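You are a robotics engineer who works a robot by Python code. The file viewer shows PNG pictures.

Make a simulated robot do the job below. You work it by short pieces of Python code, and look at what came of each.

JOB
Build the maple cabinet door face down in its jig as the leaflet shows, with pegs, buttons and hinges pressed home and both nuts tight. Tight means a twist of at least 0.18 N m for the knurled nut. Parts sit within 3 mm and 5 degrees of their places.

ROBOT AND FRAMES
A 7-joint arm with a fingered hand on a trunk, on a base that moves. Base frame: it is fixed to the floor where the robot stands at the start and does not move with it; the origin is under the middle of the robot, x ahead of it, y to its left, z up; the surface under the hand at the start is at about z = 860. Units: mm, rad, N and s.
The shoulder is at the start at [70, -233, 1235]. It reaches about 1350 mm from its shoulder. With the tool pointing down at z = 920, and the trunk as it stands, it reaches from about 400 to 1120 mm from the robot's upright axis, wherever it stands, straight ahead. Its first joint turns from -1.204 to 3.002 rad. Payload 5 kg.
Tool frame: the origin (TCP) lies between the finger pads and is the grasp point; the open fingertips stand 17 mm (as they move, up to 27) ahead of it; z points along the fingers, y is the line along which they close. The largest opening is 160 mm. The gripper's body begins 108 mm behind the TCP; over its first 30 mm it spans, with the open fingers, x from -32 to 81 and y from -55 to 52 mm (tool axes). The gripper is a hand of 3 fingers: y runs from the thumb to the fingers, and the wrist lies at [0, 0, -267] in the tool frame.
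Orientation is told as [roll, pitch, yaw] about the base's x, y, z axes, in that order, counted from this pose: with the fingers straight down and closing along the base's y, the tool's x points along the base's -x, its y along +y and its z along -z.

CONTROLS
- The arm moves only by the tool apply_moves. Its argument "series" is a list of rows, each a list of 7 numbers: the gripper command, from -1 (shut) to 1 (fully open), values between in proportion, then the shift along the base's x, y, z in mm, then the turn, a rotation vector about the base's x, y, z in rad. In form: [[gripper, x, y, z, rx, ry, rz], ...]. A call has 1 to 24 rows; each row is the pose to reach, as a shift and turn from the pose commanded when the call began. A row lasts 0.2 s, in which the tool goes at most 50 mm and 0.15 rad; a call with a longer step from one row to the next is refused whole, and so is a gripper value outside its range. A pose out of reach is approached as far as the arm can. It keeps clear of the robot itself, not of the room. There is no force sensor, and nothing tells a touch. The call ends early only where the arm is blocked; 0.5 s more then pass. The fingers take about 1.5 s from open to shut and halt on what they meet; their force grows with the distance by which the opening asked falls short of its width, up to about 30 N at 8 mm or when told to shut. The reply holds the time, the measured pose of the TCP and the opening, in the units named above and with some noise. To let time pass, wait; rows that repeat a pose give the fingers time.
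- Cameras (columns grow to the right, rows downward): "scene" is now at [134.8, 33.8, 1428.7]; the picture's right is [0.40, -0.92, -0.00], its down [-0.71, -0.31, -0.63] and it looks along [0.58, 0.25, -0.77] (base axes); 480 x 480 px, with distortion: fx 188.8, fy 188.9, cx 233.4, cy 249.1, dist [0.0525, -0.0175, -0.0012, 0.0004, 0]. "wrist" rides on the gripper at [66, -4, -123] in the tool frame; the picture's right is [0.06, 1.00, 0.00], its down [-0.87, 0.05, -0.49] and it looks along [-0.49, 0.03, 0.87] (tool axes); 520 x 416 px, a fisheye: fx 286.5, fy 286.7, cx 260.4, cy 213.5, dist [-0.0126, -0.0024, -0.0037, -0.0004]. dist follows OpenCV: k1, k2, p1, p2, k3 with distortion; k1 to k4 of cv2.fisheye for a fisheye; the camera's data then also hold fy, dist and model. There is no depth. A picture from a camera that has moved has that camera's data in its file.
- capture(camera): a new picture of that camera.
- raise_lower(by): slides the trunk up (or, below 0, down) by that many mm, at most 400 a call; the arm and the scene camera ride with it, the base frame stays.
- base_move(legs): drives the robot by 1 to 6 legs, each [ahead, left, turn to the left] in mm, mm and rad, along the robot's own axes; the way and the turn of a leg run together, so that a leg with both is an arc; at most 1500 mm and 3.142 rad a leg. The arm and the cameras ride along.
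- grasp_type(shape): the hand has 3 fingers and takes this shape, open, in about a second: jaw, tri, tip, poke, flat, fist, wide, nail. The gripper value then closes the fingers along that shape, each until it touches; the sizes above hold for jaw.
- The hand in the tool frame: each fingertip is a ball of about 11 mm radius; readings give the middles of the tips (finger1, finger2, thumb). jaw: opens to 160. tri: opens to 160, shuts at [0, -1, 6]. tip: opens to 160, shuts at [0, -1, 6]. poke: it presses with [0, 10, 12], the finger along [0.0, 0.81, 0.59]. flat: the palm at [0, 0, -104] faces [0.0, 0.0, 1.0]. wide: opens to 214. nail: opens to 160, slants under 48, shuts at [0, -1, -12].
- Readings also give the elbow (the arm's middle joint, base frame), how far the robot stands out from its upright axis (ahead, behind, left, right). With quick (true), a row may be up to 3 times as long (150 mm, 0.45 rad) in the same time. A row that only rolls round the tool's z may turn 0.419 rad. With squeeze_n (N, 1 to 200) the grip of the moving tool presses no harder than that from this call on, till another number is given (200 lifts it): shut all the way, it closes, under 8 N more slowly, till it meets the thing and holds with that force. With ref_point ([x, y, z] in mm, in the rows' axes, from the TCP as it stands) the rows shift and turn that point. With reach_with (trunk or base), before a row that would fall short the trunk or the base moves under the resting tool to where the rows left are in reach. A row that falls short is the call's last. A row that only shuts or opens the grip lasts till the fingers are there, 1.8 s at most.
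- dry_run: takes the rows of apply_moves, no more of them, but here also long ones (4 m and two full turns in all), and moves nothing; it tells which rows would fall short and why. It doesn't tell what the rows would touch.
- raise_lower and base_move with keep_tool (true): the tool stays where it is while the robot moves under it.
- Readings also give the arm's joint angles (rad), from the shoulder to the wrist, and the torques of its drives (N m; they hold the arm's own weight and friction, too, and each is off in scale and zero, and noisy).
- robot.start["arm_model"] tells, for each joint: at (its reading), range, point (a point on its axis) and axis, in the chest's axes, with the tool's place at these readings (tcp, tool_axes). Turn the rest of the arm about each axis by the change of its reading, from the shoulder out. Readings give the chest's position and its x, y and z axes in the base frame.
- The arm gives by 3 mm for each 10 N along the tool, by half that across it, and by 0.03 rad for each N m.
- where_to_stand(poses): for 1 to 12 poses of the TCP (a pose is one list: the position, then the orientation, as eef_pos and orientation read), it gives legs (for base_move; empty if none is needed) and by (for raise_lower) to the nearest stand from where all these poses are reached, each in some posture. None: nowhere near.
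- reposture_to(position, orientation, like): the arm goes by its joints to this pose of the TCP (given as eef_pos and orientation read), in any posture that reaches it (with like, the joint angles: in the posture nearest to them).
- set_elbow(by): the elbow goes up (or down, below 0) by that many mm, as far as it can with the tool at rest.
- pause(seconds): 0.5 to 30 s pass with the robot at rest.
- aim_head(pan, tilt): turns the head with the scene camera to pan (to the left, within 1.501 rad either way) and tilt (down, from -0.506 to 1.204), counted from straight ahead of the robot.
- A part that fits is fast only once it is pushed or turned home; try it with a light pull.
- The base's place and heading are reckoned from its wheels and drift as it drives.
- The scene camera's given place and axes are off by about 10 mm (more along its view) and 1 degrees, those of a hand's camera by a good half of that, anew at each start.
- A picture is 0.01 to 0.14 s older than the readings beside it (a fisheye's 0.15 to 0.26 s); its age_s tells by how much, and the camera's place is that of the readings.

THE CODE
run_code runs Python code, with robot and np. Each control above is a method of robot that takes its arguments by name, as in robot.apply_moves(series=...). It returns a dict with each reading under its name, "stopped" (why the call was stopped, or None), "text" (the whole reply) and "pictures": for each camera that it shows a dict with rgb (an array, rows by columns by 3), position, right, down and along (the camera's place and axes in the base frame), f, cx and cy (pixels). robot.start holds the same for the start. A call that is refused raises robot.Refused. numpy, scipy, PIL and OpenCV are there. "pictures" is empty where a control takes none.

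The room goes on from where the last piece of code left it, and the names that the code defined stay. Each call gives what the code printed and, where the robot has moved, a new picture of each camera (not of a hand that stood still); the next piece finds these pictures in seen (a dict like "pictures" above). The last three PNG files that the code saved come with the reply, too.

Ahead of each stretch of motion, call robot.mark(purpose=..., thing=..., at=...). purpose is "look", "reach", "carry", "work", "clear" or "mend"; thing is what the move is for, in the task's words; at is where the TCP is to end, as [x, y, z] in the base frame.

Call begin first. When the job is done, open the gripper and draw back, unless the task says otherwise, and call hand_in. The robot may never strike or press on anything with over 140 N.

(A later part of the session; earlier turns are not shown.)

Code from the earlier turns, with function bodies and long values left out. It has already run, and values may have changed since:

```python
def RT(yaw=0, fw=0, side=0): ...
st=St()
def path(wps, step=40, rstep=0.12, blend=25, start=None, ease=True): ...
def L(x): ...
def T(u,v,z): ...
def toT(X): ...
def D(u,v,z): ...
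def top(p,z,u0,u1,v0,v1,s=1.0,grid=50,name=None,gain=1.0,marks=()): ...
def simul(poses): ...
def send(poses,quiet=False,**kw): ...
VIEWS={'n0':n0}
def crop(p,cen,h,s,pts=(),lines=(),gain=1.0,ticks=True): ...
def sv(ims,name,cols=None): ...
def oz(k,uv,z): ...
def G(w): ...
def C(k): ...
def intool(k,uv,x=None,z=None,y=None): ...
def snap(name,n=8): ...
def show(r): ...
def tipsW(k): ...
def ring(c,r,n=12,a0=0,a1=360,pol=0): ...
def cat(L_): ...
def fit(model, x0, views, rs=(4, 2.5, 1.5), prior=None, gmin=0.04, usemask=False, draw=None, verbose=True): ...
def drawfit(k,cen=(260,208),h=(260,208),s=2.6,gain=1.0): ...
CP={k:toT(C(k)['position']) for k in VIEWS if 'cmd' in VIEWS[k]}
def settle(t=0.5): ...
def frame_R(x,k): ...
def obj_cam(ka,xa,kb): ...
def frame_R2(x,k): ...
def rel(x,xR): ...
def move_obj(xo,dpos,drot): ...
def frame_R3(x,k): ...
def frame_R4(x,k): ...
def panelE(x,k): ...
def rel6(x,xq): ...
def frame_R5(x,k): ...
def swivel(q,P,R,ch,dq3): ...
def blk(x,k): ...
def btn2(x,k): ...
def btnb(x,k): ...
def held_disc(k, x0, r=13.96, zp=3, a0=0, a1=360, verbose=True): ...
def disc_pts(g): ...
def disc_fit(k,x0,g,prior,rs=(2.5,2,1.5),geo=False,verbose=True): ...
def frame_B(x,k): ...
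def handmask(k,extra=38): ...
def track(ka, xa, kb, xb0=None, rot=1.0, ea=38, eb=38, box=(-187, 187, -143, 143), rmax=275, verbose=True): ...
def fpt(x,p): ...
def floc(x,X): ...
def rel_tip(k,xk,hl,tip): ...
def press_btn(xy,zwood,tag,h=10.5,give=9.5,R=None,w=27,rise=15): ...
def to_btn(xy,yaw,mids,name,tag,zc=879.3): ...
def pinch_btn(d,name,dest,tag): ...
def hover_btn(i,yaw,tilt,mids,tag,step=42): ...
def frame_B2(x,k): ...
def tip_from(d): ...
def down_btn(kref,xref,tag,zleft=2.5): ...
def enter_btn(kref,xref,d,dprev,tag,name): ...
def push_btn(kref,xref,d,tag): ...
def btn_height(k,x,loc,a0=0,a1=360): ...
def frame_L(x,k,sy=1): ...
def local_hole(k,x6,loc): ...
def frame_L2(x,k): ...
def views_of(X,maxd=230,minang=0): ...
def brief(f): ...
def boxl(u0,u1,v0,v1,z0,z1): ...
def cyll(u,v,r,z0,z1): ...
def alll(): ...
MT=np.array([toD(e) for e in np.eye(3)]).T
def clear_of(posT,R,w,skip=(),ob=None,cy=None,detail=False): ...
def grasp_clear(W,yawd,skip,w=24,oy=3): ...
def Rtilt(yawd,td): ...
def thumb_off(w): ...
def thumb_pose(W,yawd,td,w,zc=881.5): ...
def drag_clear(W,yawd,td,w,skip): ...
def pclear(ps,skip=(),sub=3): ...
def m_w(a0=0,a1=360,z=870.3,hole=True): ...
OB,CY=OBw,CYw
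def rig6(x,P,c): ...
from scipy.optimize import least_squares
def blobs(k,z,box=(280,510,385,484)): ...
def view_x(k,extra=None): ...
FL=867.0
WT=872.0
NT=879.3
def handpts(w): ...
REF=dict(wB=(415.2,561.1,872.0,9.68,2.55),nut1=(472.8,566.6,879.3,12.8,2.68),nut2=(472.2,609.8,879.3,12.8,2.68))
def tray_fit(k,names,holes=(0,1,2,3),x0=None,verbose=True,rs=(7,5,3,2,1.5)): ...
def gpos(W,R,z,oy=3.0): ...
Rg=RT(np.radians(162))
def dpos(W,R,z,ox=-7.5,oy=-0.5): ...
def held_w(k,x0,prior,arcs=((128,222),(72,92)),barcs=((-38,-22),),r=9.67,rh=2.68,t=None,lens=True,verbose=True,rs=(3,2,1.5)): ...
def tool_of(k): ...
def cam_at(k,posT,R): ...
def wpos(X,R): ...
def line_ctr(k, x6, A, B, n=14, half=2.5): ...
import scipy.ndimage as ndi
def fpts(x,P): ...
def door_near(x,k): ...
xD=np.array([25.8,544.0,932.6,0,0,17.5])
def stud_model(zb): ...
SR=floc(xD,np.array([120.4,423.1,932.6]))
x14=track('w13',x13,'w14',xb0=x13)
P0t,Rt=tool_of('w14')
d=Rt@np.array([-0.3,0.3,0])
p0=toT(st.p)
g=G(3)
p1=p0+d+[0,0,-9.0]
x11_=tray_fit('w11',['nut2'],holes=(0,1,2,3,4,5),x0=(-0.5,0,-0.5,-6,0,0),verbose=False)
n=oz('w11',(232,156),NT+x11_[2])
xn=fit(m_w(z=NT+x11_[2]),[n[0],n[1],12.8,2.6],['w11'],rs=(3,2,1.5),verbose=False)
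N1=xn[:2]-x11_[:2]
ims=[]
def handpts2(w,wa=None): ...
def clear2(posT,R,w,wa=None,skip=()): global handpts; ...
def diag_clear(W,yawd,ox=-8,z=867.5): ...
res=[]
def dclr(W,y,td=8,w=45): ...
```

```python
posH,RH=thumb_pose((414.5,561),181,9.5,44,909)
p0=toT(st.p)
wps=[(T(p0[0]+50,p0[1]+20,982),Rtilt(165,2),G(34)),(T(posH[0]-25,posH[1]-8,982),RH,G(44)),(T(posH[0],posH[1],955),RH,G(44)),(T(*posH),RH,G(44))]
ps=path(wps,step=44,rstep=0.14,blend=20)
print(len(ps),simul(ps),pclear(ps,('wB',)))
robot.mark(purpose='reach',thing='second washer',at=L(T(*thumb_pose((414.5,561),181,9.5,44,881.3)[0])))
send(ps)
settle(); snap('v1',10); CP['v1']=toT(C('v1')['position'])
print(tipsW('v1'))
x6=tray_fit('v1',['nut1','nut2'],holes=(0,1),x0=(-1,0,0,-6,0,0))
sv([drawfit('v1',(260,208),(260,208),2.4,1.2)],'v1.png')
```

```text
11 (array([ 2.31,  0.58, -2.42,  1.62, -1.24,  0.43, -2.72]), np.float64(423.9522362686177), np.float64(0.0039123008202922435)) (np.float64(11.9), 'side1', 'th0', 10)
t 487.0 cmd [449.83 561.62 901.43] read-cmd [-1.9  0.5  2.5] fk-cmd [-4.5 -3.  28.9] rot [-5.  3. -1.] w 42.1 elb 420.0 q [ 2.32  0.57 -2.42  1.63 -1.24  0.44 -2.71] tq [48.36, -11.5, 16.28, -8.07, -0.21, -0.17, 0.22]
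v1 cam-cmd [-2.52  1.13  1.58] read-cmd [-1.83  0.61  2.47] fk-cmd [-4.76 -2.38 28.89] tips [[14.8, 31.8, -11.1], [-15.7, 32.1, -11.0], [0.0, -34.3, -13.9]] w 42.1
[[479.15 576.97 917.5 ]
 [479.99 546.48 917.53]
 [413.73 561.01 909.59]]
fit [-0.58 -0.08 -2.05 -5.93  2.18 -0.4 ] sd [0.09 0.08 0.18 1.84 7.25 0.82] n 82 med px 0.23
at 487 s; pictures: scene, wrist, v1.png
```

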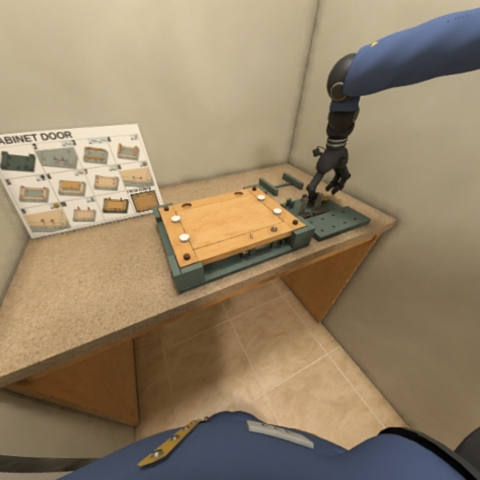

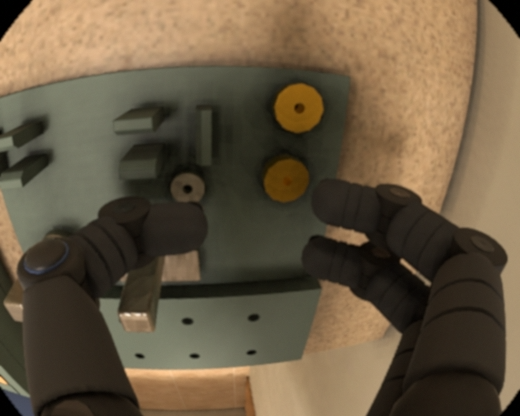

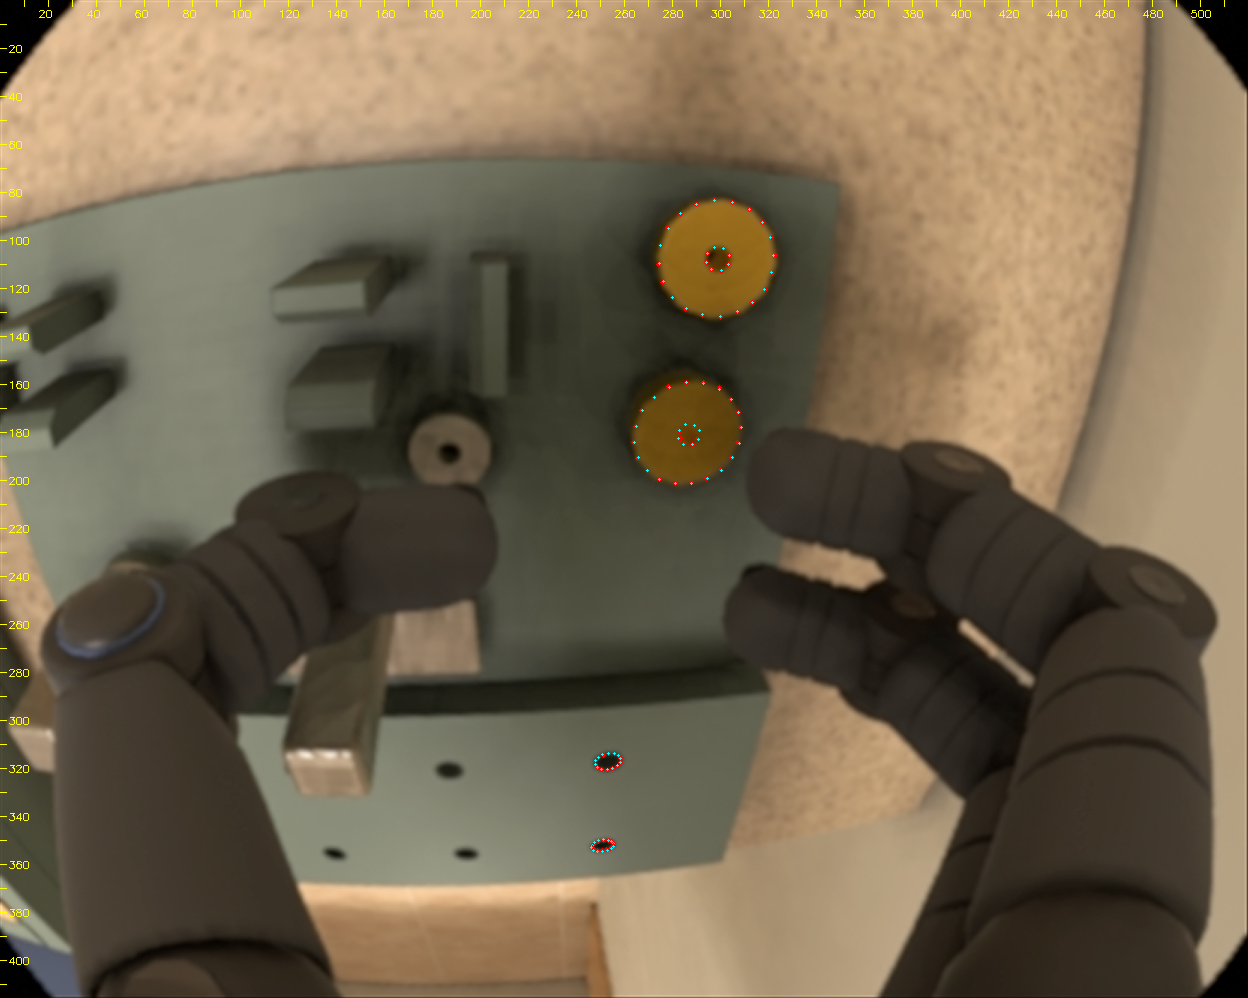

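```python
a=oz('v1',(187,188.5),WT+x6[2])
xB=fit(m_w(-20,200,z=WT+x6[2]),[a[0],a[1],9.7,2.6],['v1'],rs=(3,2,1.5))
W0_=xB[:2]+[-0.3,0.3]; W1_=np.array([473.5,524.0])
rows=[]
for zc in (895,885,880.2,880.2):
    pos,R=thumb_pose(W0_,181,9.5,44,zc); rows.append((T(*pos),R,G(44)))
rows2=[]
for t,y,td in ((0.04,180,9.5),(0.13,176,9.3),(0.25,170,9),(0.38,164,8.5),(0.51,161,8),(0.64,160,7.5),(0.77,159.5,7),(0.89,159,6.5),(0.97,158.3,6),(1,158,6)):
    pos,R=thumb_pose(W0_+(W1_-W0_)*t,y,td,44,880.5); rows2.append((T(*pos),R,G(44)))
up=lambda rr:[(q[0]+D(0,0,3),q[1],q[2]) for q in rr]
print(pclear(up(rows+rows2),('wB',)),simul(rows+rows2))
send(rows,quiet=True); show(st.last)
robot.mark(purpose='work',thing='second washer (slide it out from between hinge and cradle)',at=L(rows2[-1][0]))
send(rows2[:4])
settle(); snap('v2',8); CP['v2']=toT(C('v2')['position'])
print(tipsW('v2'))
sv([crop(C('v2'),(200,200),(120,90),5,lines=cyll(*tipsW('v2')[2][:2],9.7,FL-3,WT-3),gain=1.8)],'v2.png')
```

```text
fit [414.53 561.13   9.73   2.56] sd [0.04 0.06 0.05 0.06] n 42 med px 0.12
(np.float64(2.7), 'nut1', 'fa0', 2) (array([ 2.29,  0.69, -2.43,  1.6 , -1.28,  0.44, -2.44]), np.float64(465.22671328907285), np.float64(0.03500935042268008))
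t 488.4 cmd [449.56 562.05 872.63] read-cmd [-4.3 -0.3  2.6] fk-cmd [-6.2 -3.  28.7] rot [-1.  6. -2.] w 42.1 elb 426.0 q [ 2.29  0.58 -2.42  1.65 -1.21  0.41 -2.69] tq [45.78, -10.62, 14.57, -7.06, -0.27, 0.02, 0.15]
t 489.7 cmd [470.59 537.51 872.31] read-cmd [-2.7  1.5  3.7] fk-cmd [-4.2 -1.3 29.1] rot [ 5. 14.  1.] w 42.8 elb 442.0 q [ 2.28  0.62 -2.41  1.62 -1.27  0.43 -2.46] tq [41.62, -12.56, 12.66, -6.06, -0.41, -0.17, 0.17]
v2 cam-cmd [-2.69  2.    3.18] read-cmd [-2.57  1.59  3.79] fk-cmd [-5.44 -0.95 29.22] tips [[14.8, 31.8, -11.1], [-15.7, 32.1, -11.0], [-0.1, -33.9, -13.2]] w 42.8
[[503.51 543.49 887.6 ]
 [495.44 514.07 887.52]
 [436.55 547.12 880.83]]
at 490 s; pictures: scene, wrist, v2.png
```

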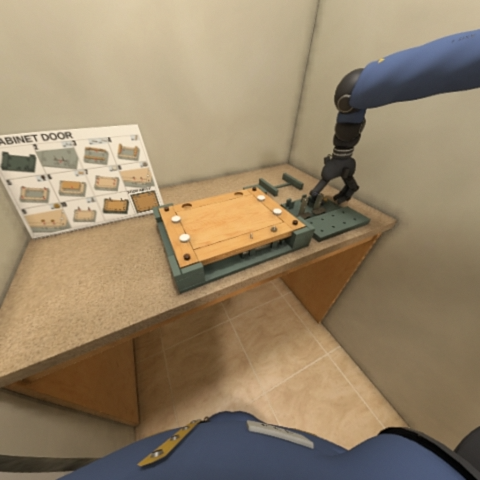

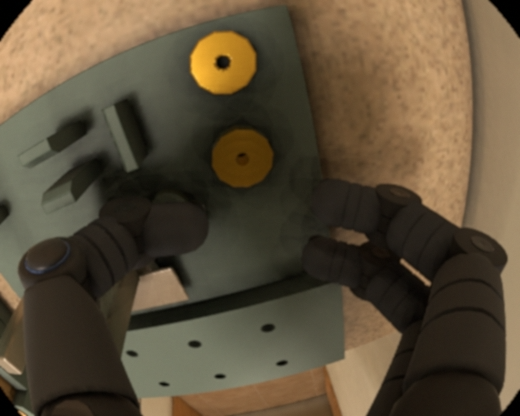

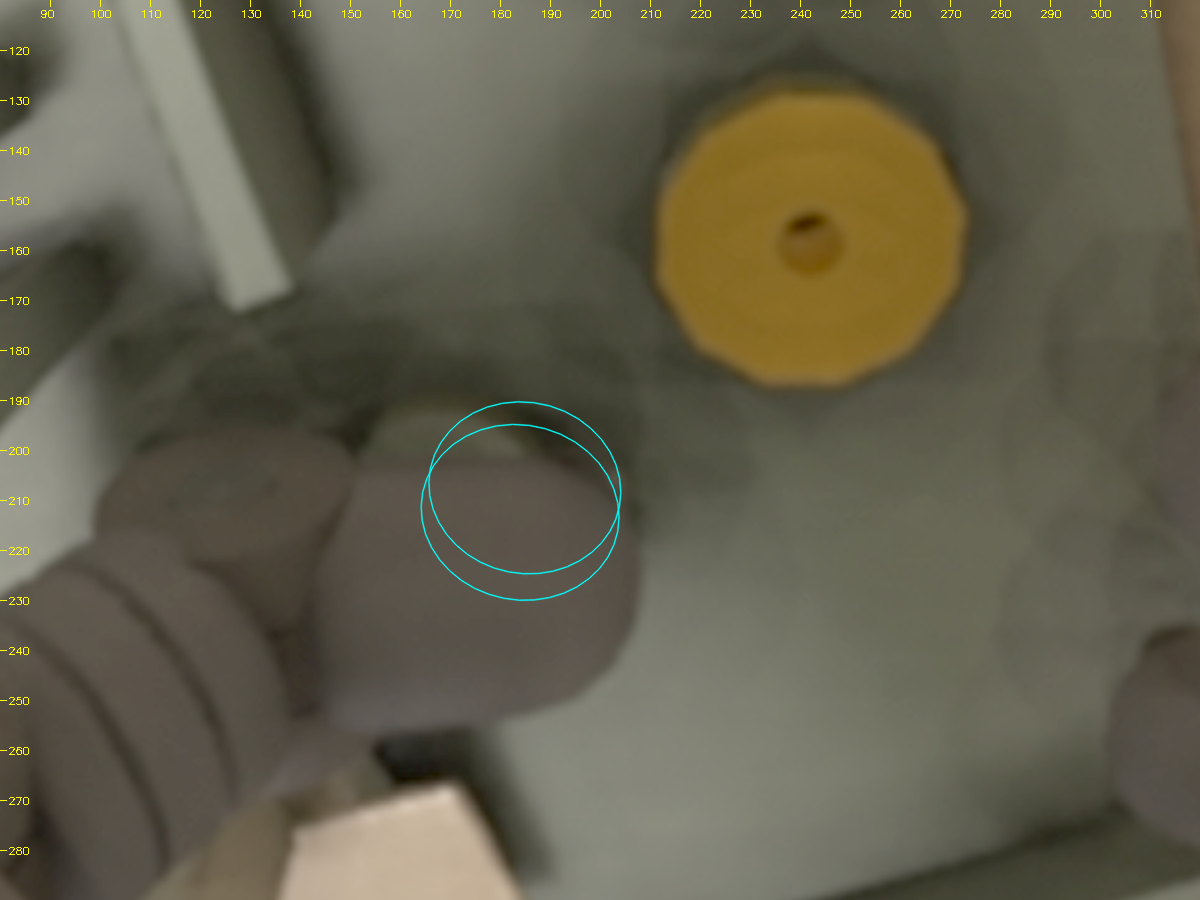

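```python
x6=tray_fit('v2',['nut1','nut2'],holes=(0,1,2,3),x0=(-1,0,-3,-6,0,0))
def m_arc(x,k): return cat([ring((x[0],x[1],FL+x6[2]),9.7,n=12,a0=25,a1=105)])
g0=tipsW('v2')[2][:2]+7.5*np.array([-0.96,0.28])
xb=fit(m_arc,g0,['v2'],rs=(4,3,2),gmin=0.008)
sv([drawfit('v2',(175,205),(45,30),12,3.0)],'v2f.png')
print(g0,xb,tipsW('v2')[2])
```

```text
fit [ 0.41 -1.09 -3.44 -7.08  0.55 -0.34] sd [0.04 0.05 0.13 1.24 2.02 0.45] n 111 med px 0.2
fit [428.26 548.49] sd [0.14 0.09] n 12 med px 0.15
[429.35 549.22] [428.26 548.49] [436.55 547.12 880.83]
at 490 s; pictures: v2f.png
```

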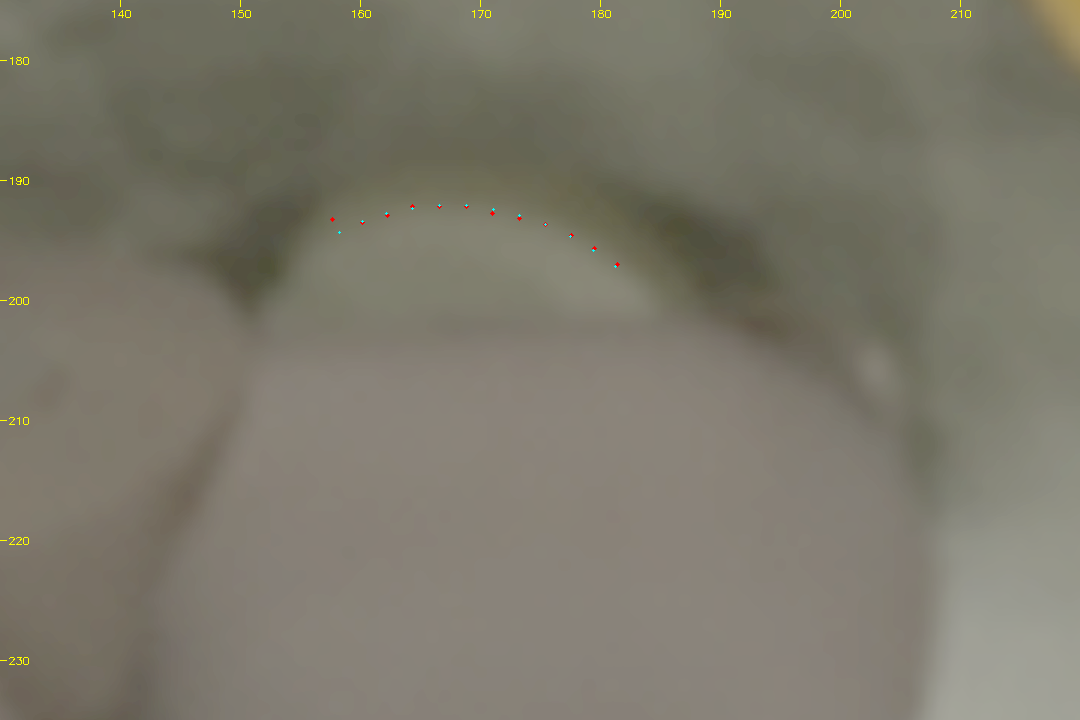

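```python
def m_arc(x,k): return cat([ring((x[0],x[1],WT+x6[2]),9.7,n=12,a0=25,a1=110)])
xb=fit(m_arc,xb+[2,2.5],['v2'],rs=(2,1.5),gmin=0.008)
W0_=xb+[0.0,0.2]; W1_=np.array([474.5,523.0])
pos,R=thumb_pose((436.5,547.2),164,8,44,887); rows=[(T(*pos),R,G(44))]
for W,td,zc in ((W0_+[1,-0.5],5,888),(W0_,4.5,884),(W0_,4.5,879.6),(W0_,4.5,879.6)):
    pos,R=thumb_pose(W,164,td,44,zc); rows.append((T(*pos),R,G(44)))
rows2=[]
for t,y in ((0.05,164),(0.15,163),(0.28,162),(0.42,161),(0.56,160.5),(0.7,160),(0.84,159),(0.95,158.3),(1,158)):
    pos,R=thumb_pose(W0_+(W1_-W0_)*t,y,4.5,44,880.2); rows2.append((T(*pos),R,G(44)))
print(pclear(up(rows+rows2),('wB',)),simul(rows+rows2))
send(rows,quiet=True); show(st.last)
send(rows2[:4])
settle(); snap('v3',8); CP['v3']=toT(C('v3')['position'])
print(tipsW('v3'))
sv([crop(C('v3'),(200,200),(100,70),6,lines=cyll(*tipsW('v3')[2][:2],9.7,FL-3,WT-3),gain=2.2)],'v3.png')
```

```text
fit [429.72 550.51] sd [0.13 0.08] n 12 med px 0.15
(np.float64(4.2), 'block', 'fb0', 10) (array([ 2.29,  0.7 , -2.43,  1.6 , -1.27,  0.46, -2.45]), np.float64(469.38056734026253), np.float64(0.046644405262290835))
t 491.4 cmd [462.92 541.19 868.98] read-cmd [-3.4  2.4  3.2] fk-cmd [-5.8 -0.9 29.4] rot [2. 2. 1.] w 42.8 elb 446.0 q [ 2.27  0.64 -2.39  1.61 -1.25  0.46 -2.47] tq [43.07, -11.85, 13.72, -6.14, -0.53, -0.12, 0.17]
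t 492.6 cmd [481.19 527.82 869.58] read-cmd [-4.2  1.9  3.4] fk-cmd [-4.8  0.2 29. ] rot [2. 9. 4.] w 43.1 elb 453.0 q [ 2.28  0.67 -2.41  1.61 -1.25  0.47 -2.45] tq [40.62, -12.43, 12.05, -6.36, -0.67, -0.63, 0.19]
v3 cam-cmd [-4.26  1.28  3.7 ] read-cmd [-4.17  1.93  3.62] fk-cmd [-5.34  0.01 29.  ] tips [[14.8, 31.8, -11.1], [-15.7, 32.1, -11.0], [0.2, -34.1, -12.9]] w 43.1
[[515.26 531.9  882.84]
 [505.74 502.92 882.81]
 [448.2  539.26 880.07]]
at 493 s; pictures: scene, wrist, v3.png
```

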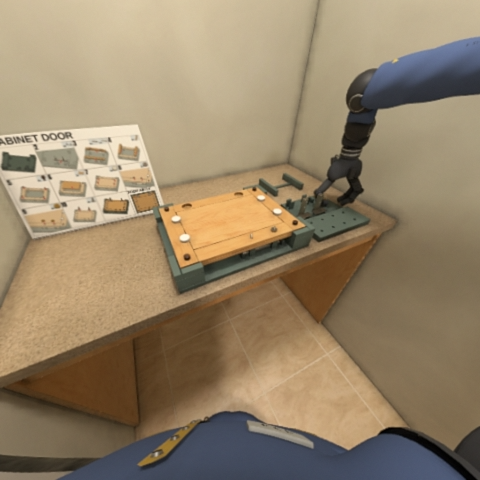

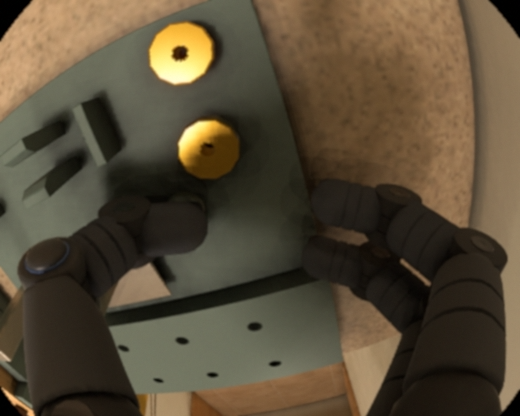

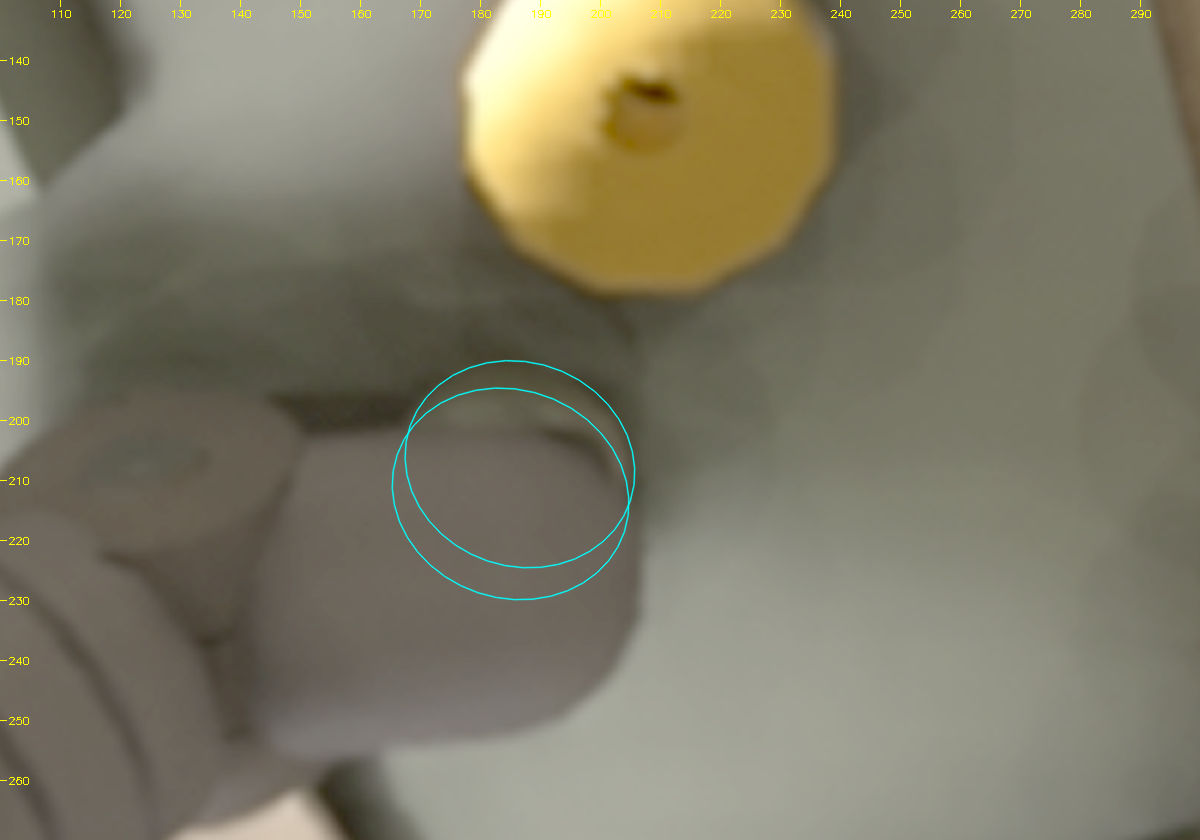

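```python
send(rows2[4:],quiet=True); show(st.last)
Rg=RT(np.radians(159))
pg=dpos(W1_+[-0.5,0.3],Rg,875.5,ox=-8,oy=0.3)
p0=toT(st.p)
rows=[(T(p0[0],p0[1],p0[2]+9),st.R,G(43)),
      (T(*(p0*0.6+pg*0.4+[0,0,10])),Rtilt(158.5,2.7),G(34)),
      (T(*(p0*0.15+pg*0.85+[0,0,6])),Rtilt(159,1),G(25)),
      (T(*(pg+[0,0,1.5])),Rg,G(22)),(T(*pg),Rg,G(22))]
CY['wB']=(W1_[0],W1_[1],9.7,FL,WT)
print(pclear(rows,('wB',)),pclear(rows[1:]))
robot.mark(purpose='reach',thing='second washer',at=L(T(pg[0],pg[1],866.3)))
send(rows)
settle(); snap('v4',10); CP['v4']=toT(C('v4')['position'])
x6=tray_fit('v4',['nut1','nut2'],holes=(0,1,2,3),x0=(-1,0,-1,-6,0,0))
a=oz('v4',(257,222),WT+x6[2])
xB=fit(m_w(z=WT+x6[2]),[a[0],a[1],9.7,2.6],['v4'],rs=(6,4,3,2,1.5))
sv([drawfit('v4',(250,215),(110,80),5,1.7)],'v4.png')
```

```text
t 494.6 cmd [506.52 510.06 869.58] read-cmd [-3.3  2.6  4.2] fk-cmd [-5.8 -0.6 28.9] rot [ 4. 11.  2.] w 42.3 elb 466.0 q [ 2.29  0.7  -2.42  1.6  -1.27  0.46 -2.45] tq [42.5, -15.08, 14.8, -6.58, -0.11, -0.28, 0.19]
(np.float64(7.4), 'block', 'fb0', 1) (np.float64(1.1), 'wB', 'th0', 0)
t 496.2 cmd [476.59 530.88 875.5 ] read-cmd [-3.5  0.7  0.7] fk-cmd [-5.3 -2.4 25.4] rot [1. 1. 3.] w 21.1 elb 464.0 q [ 2.28  0.7  -2.39  1.6  -1.24  0.51 -2.43] tq [46.62, -14.13, 17.47, -7.1, 0.01, 0.07, 0.19]
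v4 cam-cmd [-4.59  0.36 -1.25] read-cmd [-3.49  0.69  1.  ] fk-cmd [-5.32 -2.41 25.39] tips [[14.0, 22.1, -11.6], [-15.6, 20.9, -11.9], [-0.1, -23.4, -12.2]] w 21.3
fit [-0.01 -0.29 -1.12 -9.24  0.99  3.29] sd [0.05 0.05 0.11 1.25 2.14 0.51] n 102 med px 0.27
fit [474.14 523.18   9.69   2.7 ] sd [0.04 0.04 0.03 0.05] n 42 med px 0.08
at 497 s; pictures: scene, wrist, v4.png
```

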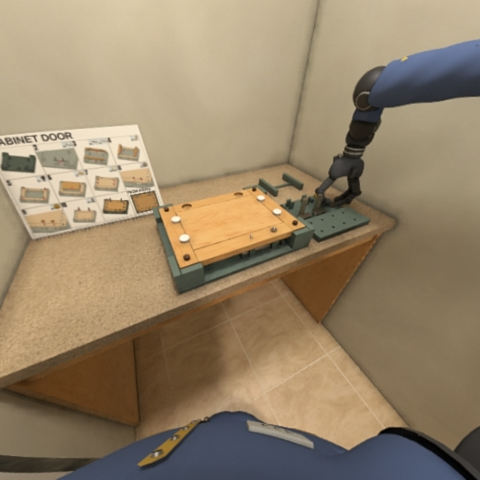

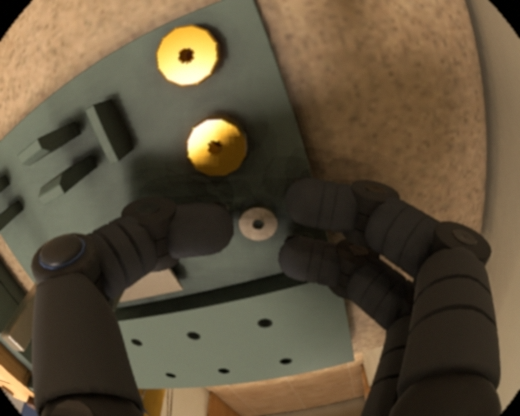

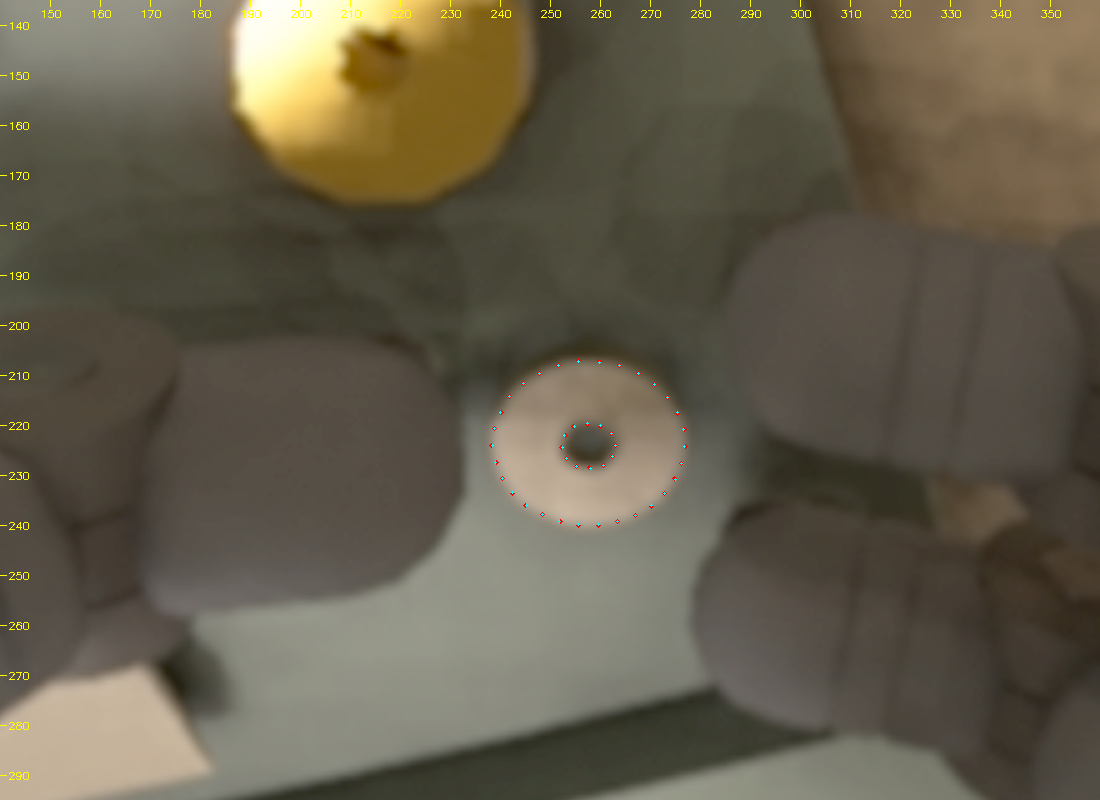

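```python
pg=dpos(xB[:2],Rg,866.0,ox=-8.0,oy=0.2)
print(pg,pclear([(T(*pg),Rg,G(22)),(T(*pg),Rg,G(6))],('wB',)))
send([(T(*(pg+[0,0,3])),Rg,G(22)),(T(*pg),Rg,G(21))],quiet=True); show(st.last)
send([(T(*pg),Rg,G(3))]*3,squeeze_n=9)
settle(); snap('v5',10); CP['v5']=toT(C('v5')['position'])
x5=tray_fit('v5',['nut1','nut2'],holes=(0,1,2,3),x0=(-0.5,0,-2,-6,0,0))
z5=866.0-(WT+x5[2]); h0=intool('v5',(256,233.2),z=z5); print(z5,h0)
xv5=held_w('v5',[h0[0],h0[1],z5,0,0,4],(2,2,0.05,100,100,0.01),arcs=((145,222),(72,100)),lens=False); im1=drawfit('v5',(257,231),30,12,2.5)
ft=np.array(VIEWS['v5']['read']['fingertips'])
if ft[1,1]>13 and ft[2,1]<-15:
    robot.mark(purpose='carry',thing='second washer',at=L(T(43,430,935)))
    send([(T(*(pg+[0,0,z])),Rg,G(3)) for z in (1.5,4,9,17)])
    settle(); snap('v6',12); CP['v6']=toT(C('v6')['position'])
    xv6=held_w('v6',xv5,(2,2,0.05,100,100,0.3),arcs=((150,218),(80,100)),rs=(2,1.5,1.2)); im2=drawfit('v6',(257,231),30,12,2.5)
    sv([im1,im2],'v6.png')
else: sv([im1],'v6.png')
```

```text
[476.82 530.72 866.  ] (np.float64(6.5), 'block', 'fb0', 0)
t 497.4 cmd [476.82 530.72 866.  ] read-cmd [-2.4 -0.8  2.1] fk-cmd [-6.  -2.5 26.6] rot [ 1. -1.  1.] w 21.6 elb 466.0 q [ 2.27  0.7  -2.39  1.6  -1.23  0.5  -2.43] tq [48.03, -14.67, 17.42, -6.99, 0.08, 0.07, 0.27]
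t 499.0 cmd [476.82 530.72 866.  ] read-cmd [-2.7 -0.8  2.5] fk-cmd [-6.  -2.5 26.6] rot [1. 1. 3.] w 5.9 elb 466.0 q [ 2.27  0.7  -2.39  1.6  -1.23  0.5  -2.43] tq [46.16, -14.9, 16.73, -6.62, -0.12, 0.15, 0.27]
v5 cam-cmd [-4.52 -0.2   2.09] read-cmd [-3.41  0.84  1.2 ] fk-cmd [-6.26 -2.63 26.57] tips [[15.1, 7.3, -14.3], [-15.1, 14.5, -10.7], [-0.2, -16.5, -12.9]] w 4.8
fit [ 0.06 -0.02 -2.21 -9.44 -0.02  3.7 ] sd [0.05 0.05 0.11 1.21 2.16 0.52] n 98 med px 0.27
-3.7858477206094676 [-8.04 -0.29 -3.79]
fit [ -7.65  -0.04  -3.79  -7.29 -12.36   4.  ] sd [ 0.06  0.05  0.05 21.3  11.47  0.01] n 40 med px 0.05
t 500.8 cmd [476.82 530.72 883.  ] read-cmd [-1.8  0.5 -0.4] fk-cmd [-4.6 -2.4 25. ] rot [1. 1. 1.] w 4.4 elb 463.0 q [ 2.29  0.69 -2.39  1.59 -1.25  0.51 -2.44] tq [46.8, -14.45, 17.02, -7.47, -0.07, 0.19, 0.18]
v6 cam-cmd [-3.57  0.27  0.16] read-cmd [-1.71  0.55 -0.4 ] fk-cmd [-4.56 -2.42 25.04] tips [[15.3, 5.2, -13.8], [-14.9, 16.2, -10.3], [0.4, -16.9, -12.6]] w 4.4
fit [ -7.21   0.53  -3.79  59.15 -30.76   4.16] sd [ 0.08  0.08  0.05 28.63 13.72  0.15] n 43 med px 0.26
at 501 s; pictures: scene, wrist, v6.png
```

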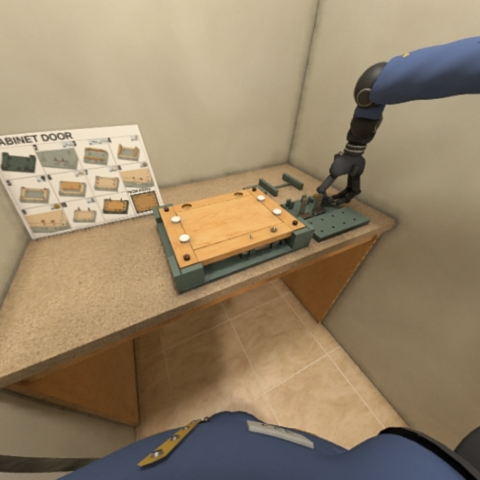

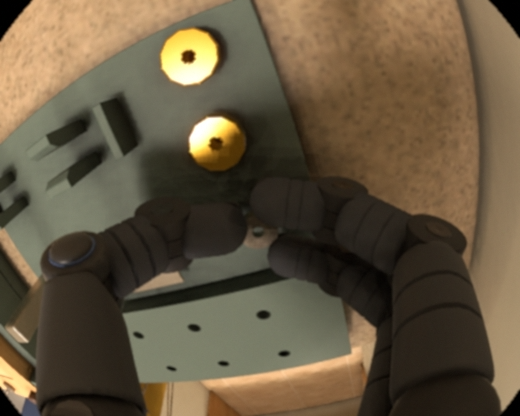

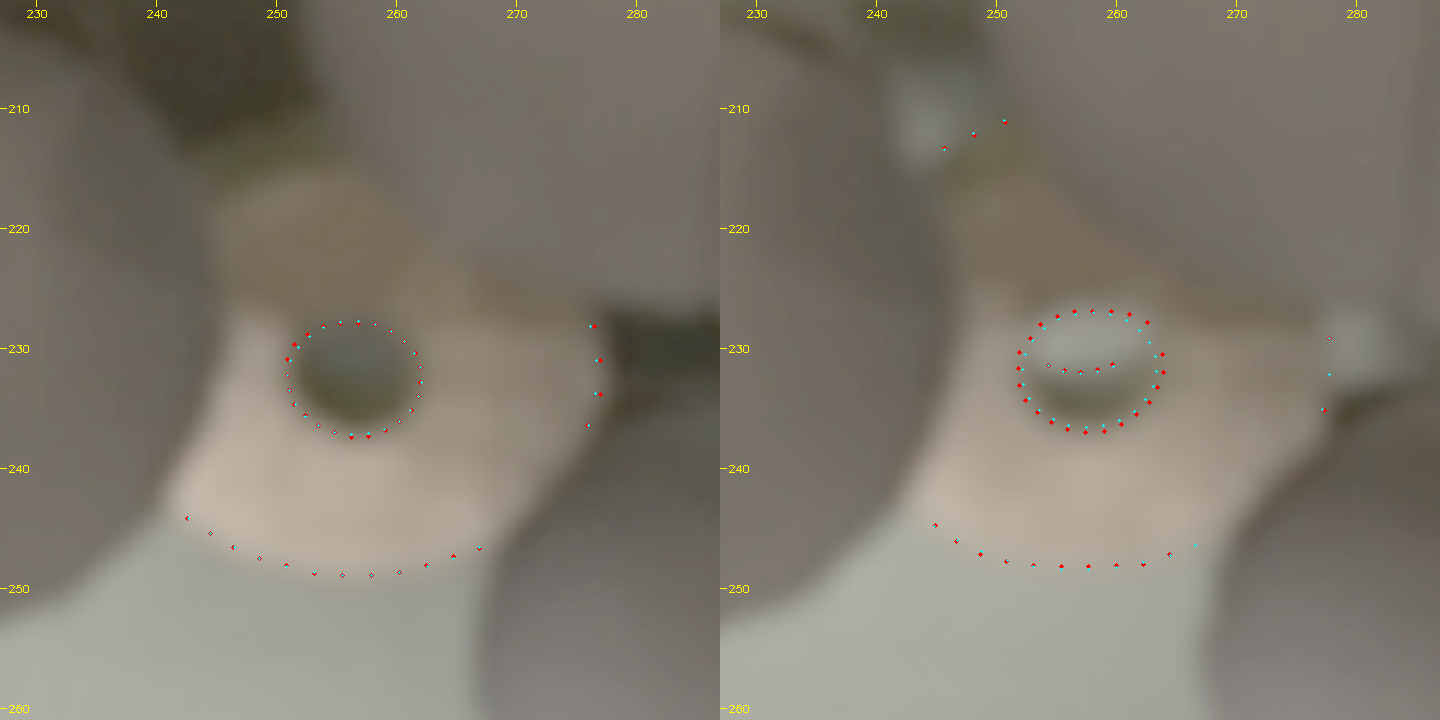

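```python
WH=np.array([-7.5,0.0,0.8])
ph=wpos(np.array([43.6,421.7,947.6])+[11,-13,20],Rg)
p0=toT(st.p); g=G(3)
wps=[(T(p0[0],p0[1],945),Rg,g),(T(p0[0]-35,p0[1]-10,975),Rg,g),(T(ph[0]+50,ph[1]+10,977),Rg,g),(T(*ph),Rg,g)]
ps=path(wps,step=42,blend=20)
print(len(ps),simul(ps),pclear(ps,('wB',)))
send(ps)
settle(); snap('v7',12); CP['v7']=toT(C('v7')['position'])
x15=track('w14',x14,'w15',xb0=x14)
xv7=track('w12',xD,'v7',xb0=xD)
xv7b=track('w15',x15,'v7',xb0=xD)
xh7=held_w('v7',xv6,(2,2,0.05,200,200,0.3),arcs=((150,218),(80,100),(-38,-18)),rs=(2,1.5,1.2))
sv([crop(C('v7'),(245,205),(36,40),13,gain=1.4),drawfit('v7',(257,231),(30,40),13,1.4)],'v7.png')
```

```text
14 (array([ 2.41,  0.51, -1.94,  2.23, -1.18,  0.61, -1.49]), np.float64(463.35380709948464), np.float64(0.0036918274266788884)) (np.float64(11.8), 'arm2', 'th1', 0)
t 505.1 cmd [ 57.29 415.7  968.4 ] read-cmd [-0.4 -0.1 -1.1] fk-cmd [-2.9 -3.9 22.4] rot [1. 1. 3.] w 3.9 elb 375.0 q [ 2.41  0.52 -1.94  2.24 -1.17  0.6  -1.49] tq [35.66, -4.81, 14.11, -8.46, 0.01, 0.05, 0.24]
v7 cam-cmd [-3.49 -0.75 -1.12] read-cmd [-0.45 -0.11 -0.9 ] fk-cmd [-2.92 -3.87 22.41] tips [[15.3, 5.2, -13.8], [-15.2, 14.8, -10.8], [-0.3, -16.4, -12.0]] w 3.9
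track [ 25.86 542.09 933.38  -2.59   1.01  18.  ] n 36428 med 0.49 rms 12.07
track [ 25.69 543.38 935.86  10.27  -1.37  18.07] n 36513 med 0.94 rms 13.71
track [ 25.76 543.48 935.3   -2.22   2.53  17.18] n 37817 med 0.84 rms 15.78
fit [ -6.58  -0.27  -3.79   5.79 -95.6    4.04] sd [ 0.08  0.07  0.05 29.54 14.95  0.16] n 45 med px 0.18
at 506 s; pictures: scene, wrist, v7.png
```

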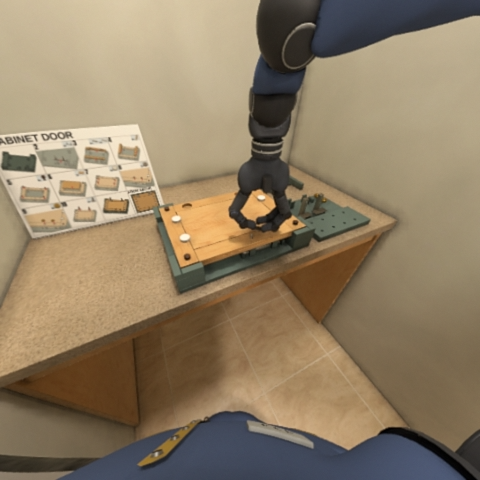

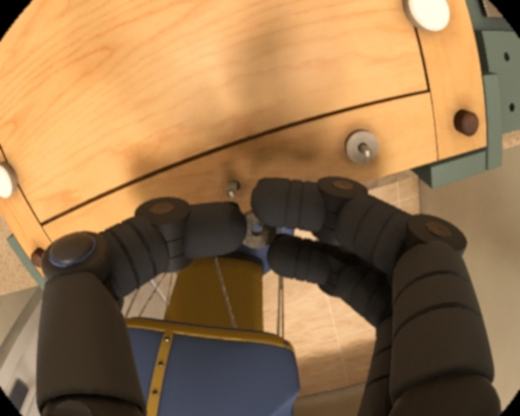

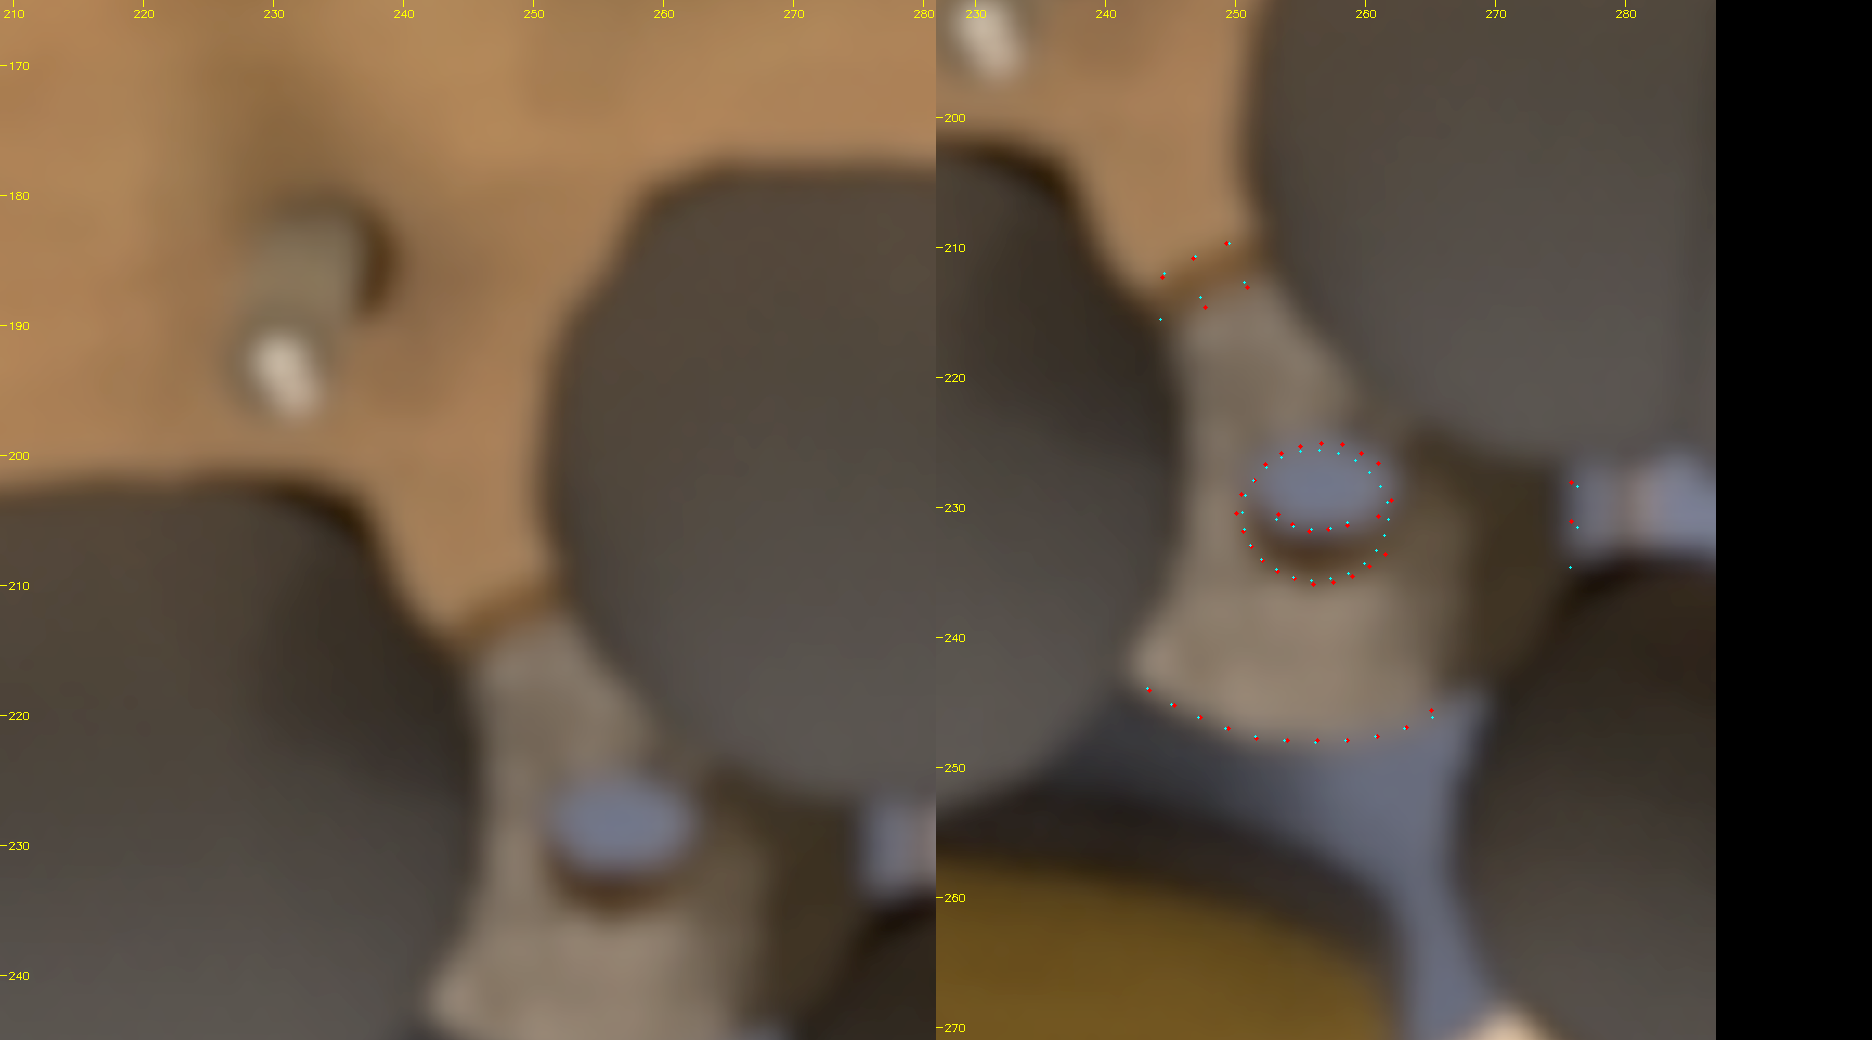

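```python
def dark_off(k,x,A,B,half=4):
    s,pr=line_ctr(k,x,A,B,half=half); m=pr.mean(0); m=m-np.linspace(m[:4].mean(),m[-4:].mean(),len(m)); w=np.minimum(m-0.3*m.min(),0)**2
    return (s*w).sum()/w.sum()
LINES=[((144.4,-135,0),(144.4,-104,0)),((-144.4,-125,0),(-144.4,-104,0)),((-130,-99.2,0),(-40,-99.2,0)),((40,-99.2,0),(135,-99.2,0)),((143.6,-95,0),(143.6,-72,0))]
ref=[dark_off('w12',xD,*l) for l in LINES[2:]]; print(ref)
for z in (933,934,935):
    x=np.array([25.7,543.4,z,0,0,17.5]); print(z,[round(dark_off('v7',x,*l),2) for l in LINES])
a=oz('v7',(361,146),937.5); xr=fit(m_w(z=938,hole=False),[a[0],a[1],9.7,2.6],['v7'],rs=(4,3,2,1.5),prior=(5,5,2,0.1))
sv([top(C('v7'),934,-150,230,385,510,s=4.5,grid=20)],'v7t.png')
```

```text
[np.float64(0.0435359520369087), np.float64(-0.34294229178622304), np.float64(0.01987348725774001)]
933 [np.float64(-1.54), np.float64(2.84), np.float64(-0.43), np.float64(-0.75), np.float64(-1.53)]
934 [np.float64(-0.93), np.float64(1.66), np.float64(-0.2), np.float64(-0.52), np.float64(-0.93)]
935 [np.float64(-0.32), np.float64(0.43), np.float64(0.03), np.float64(-0.29), np.float64(-0.32)]
fit [120.95 422.81   9.57   2.6 ] sd [0.05 0.06 0.04 0.1 ] n 30 med px 0.08
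at 506 s; pictures: v7t.png
```

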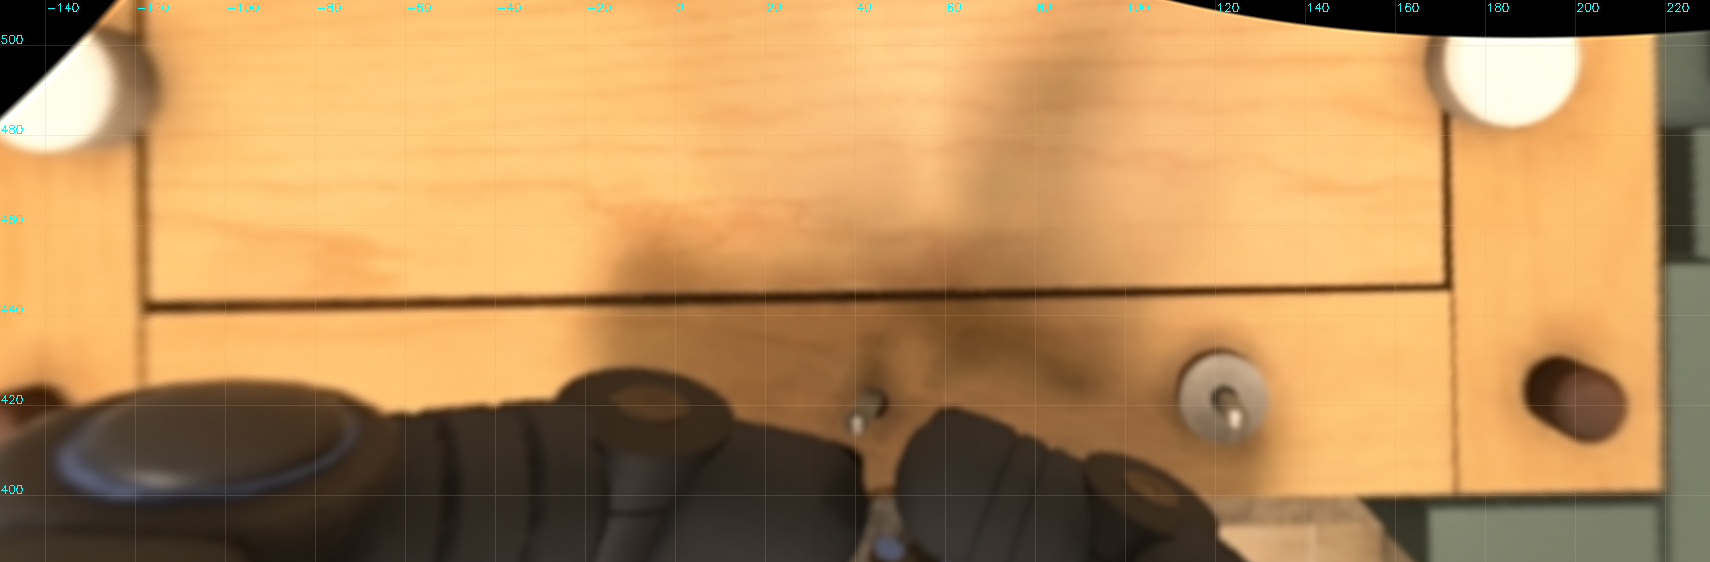

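```python
xv7=np.array([25.7,543.4,935.15,0,0,17.5])
def patch_shift(ka,ca,kb,cb,h=(9,13)):
    A=C(ka)['rgb'].astype(float); B=C(kb)['rgb'].astype(float)
    gx,gy=np.meshgrid(np.arange(-h[0],h[0]+.1,.5),np.arange(-h[1],h[1]+.1,.5))
    sa=np.stack([ndi.map_coordinates(A[...,c],[gy+ca[1],gx+ca[0]],order=3) for c in range(3)]).ravel()
    def r(x):
        sb=np.stack([ndi.map_coordinates(B[...,c],[gy+x[1],gx+x[0]],order=3) for c in range(3)]).ravel()
        return sb*x[2]+x[3]-sa
    return least_squares(r,[cb[0],cb[1],1,0],diff_step=1e-4).x[:2]
cb=patch_shift('w12',(232,185),'v7',(232.8,188.7),h=(8,10)); sh=cb-[232,185]; print(sh)
b=oz('v7',np.array([232.1,180.7])+sh,935.15); SL=floc(xv7,b); print(b,SL,SR)
WH=np.array([-7.6,-0.3,1.6])
Xs=fpt(xv7,SL+[0,0,15])
pt=wpos(Xs+[0,0,2.0],Rg); p0=toT(st.p); g=G(3)
rows=[(T(*(p0*0.45+pt*0.55+[0,0,1.5])),Rg,g),(T(*(pt+[0,0,2.5])),Rg,g),(T(*pt),Rg,g)]
send(rows)
settle(); snap('v8',12); CP['v8']=toT(C('v8')['position'])
xv8=track('v7',xv7,'v8',xb0=xv7)
xh8=held_w('v8',xh7,(2,2,0.05,200,200,0.3),arcs=((150,218),(80,100),(-38,-18)),rs=(2,1.5,1.2),lens=False)
P0t,Rt=tool_of('v8'); tip=Rt.T@(fpt(xv8,SL+[0,0,15])-P0t); print('tip in tool',tip,'rel',tip-WH)
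Xs=fpt(xv8,SL)
sv([drawfit('v8',(255,226),(30,30),13,1.5),crop(C('v8'),(255,226),(30,30),13,gain=1.5,lines=cyll(Xs[0],Xs[1],2.4,Xs[2],Xs[2]+12.6))],'v8.png')
```

```text
[0.72 3.64]
[ 43.9  421.4  935.15] [  16.06 -122.3     0.  ] [  92.47 -122.54    0.  ]
t 506.6 cmd [ 46.9  428.39 953.75] read-cmd [-2.8  0.6 -0.2] fk-cmd [-4.  -4.  24.3] rot [ 1. -1.  1.] w 3.9 elb 367.0 q [ 2.38  0.48 -1.94  2.22 -1.16  0.58 -1.48] tq [36.66, -3.88, 14.85, -8.34, 0.08, 0.1, 0.2]
v8 cam-cmd [-4.13 -0.76  0.56] read-cmd [-3.01  0.93 -0.15] fk-cmd [-4.03 -3.98 24.26] tips [[15.3, 5.2, -13.8], [-15.2, 14.8, -10.8], [-0.3, -16.4, -12.0]] w 3.9
track [ 26.79 543.69 933.86  -0.09   1.17  17.9 ] n 44692 med 0.51 rms 13.34
fit [  -6.51   -0.15   -3.79   81.99 -119.15    4.04] sd [ 0.07  0.07  0.05 41.85 16.64  0.3 ] n 35 med px 0.23
tip in tool [-6.91  0.67  4.9 ] rel [0.69 0.97 3.3 ]
at 507 s; pictures: scene, wrist, v8.png
```

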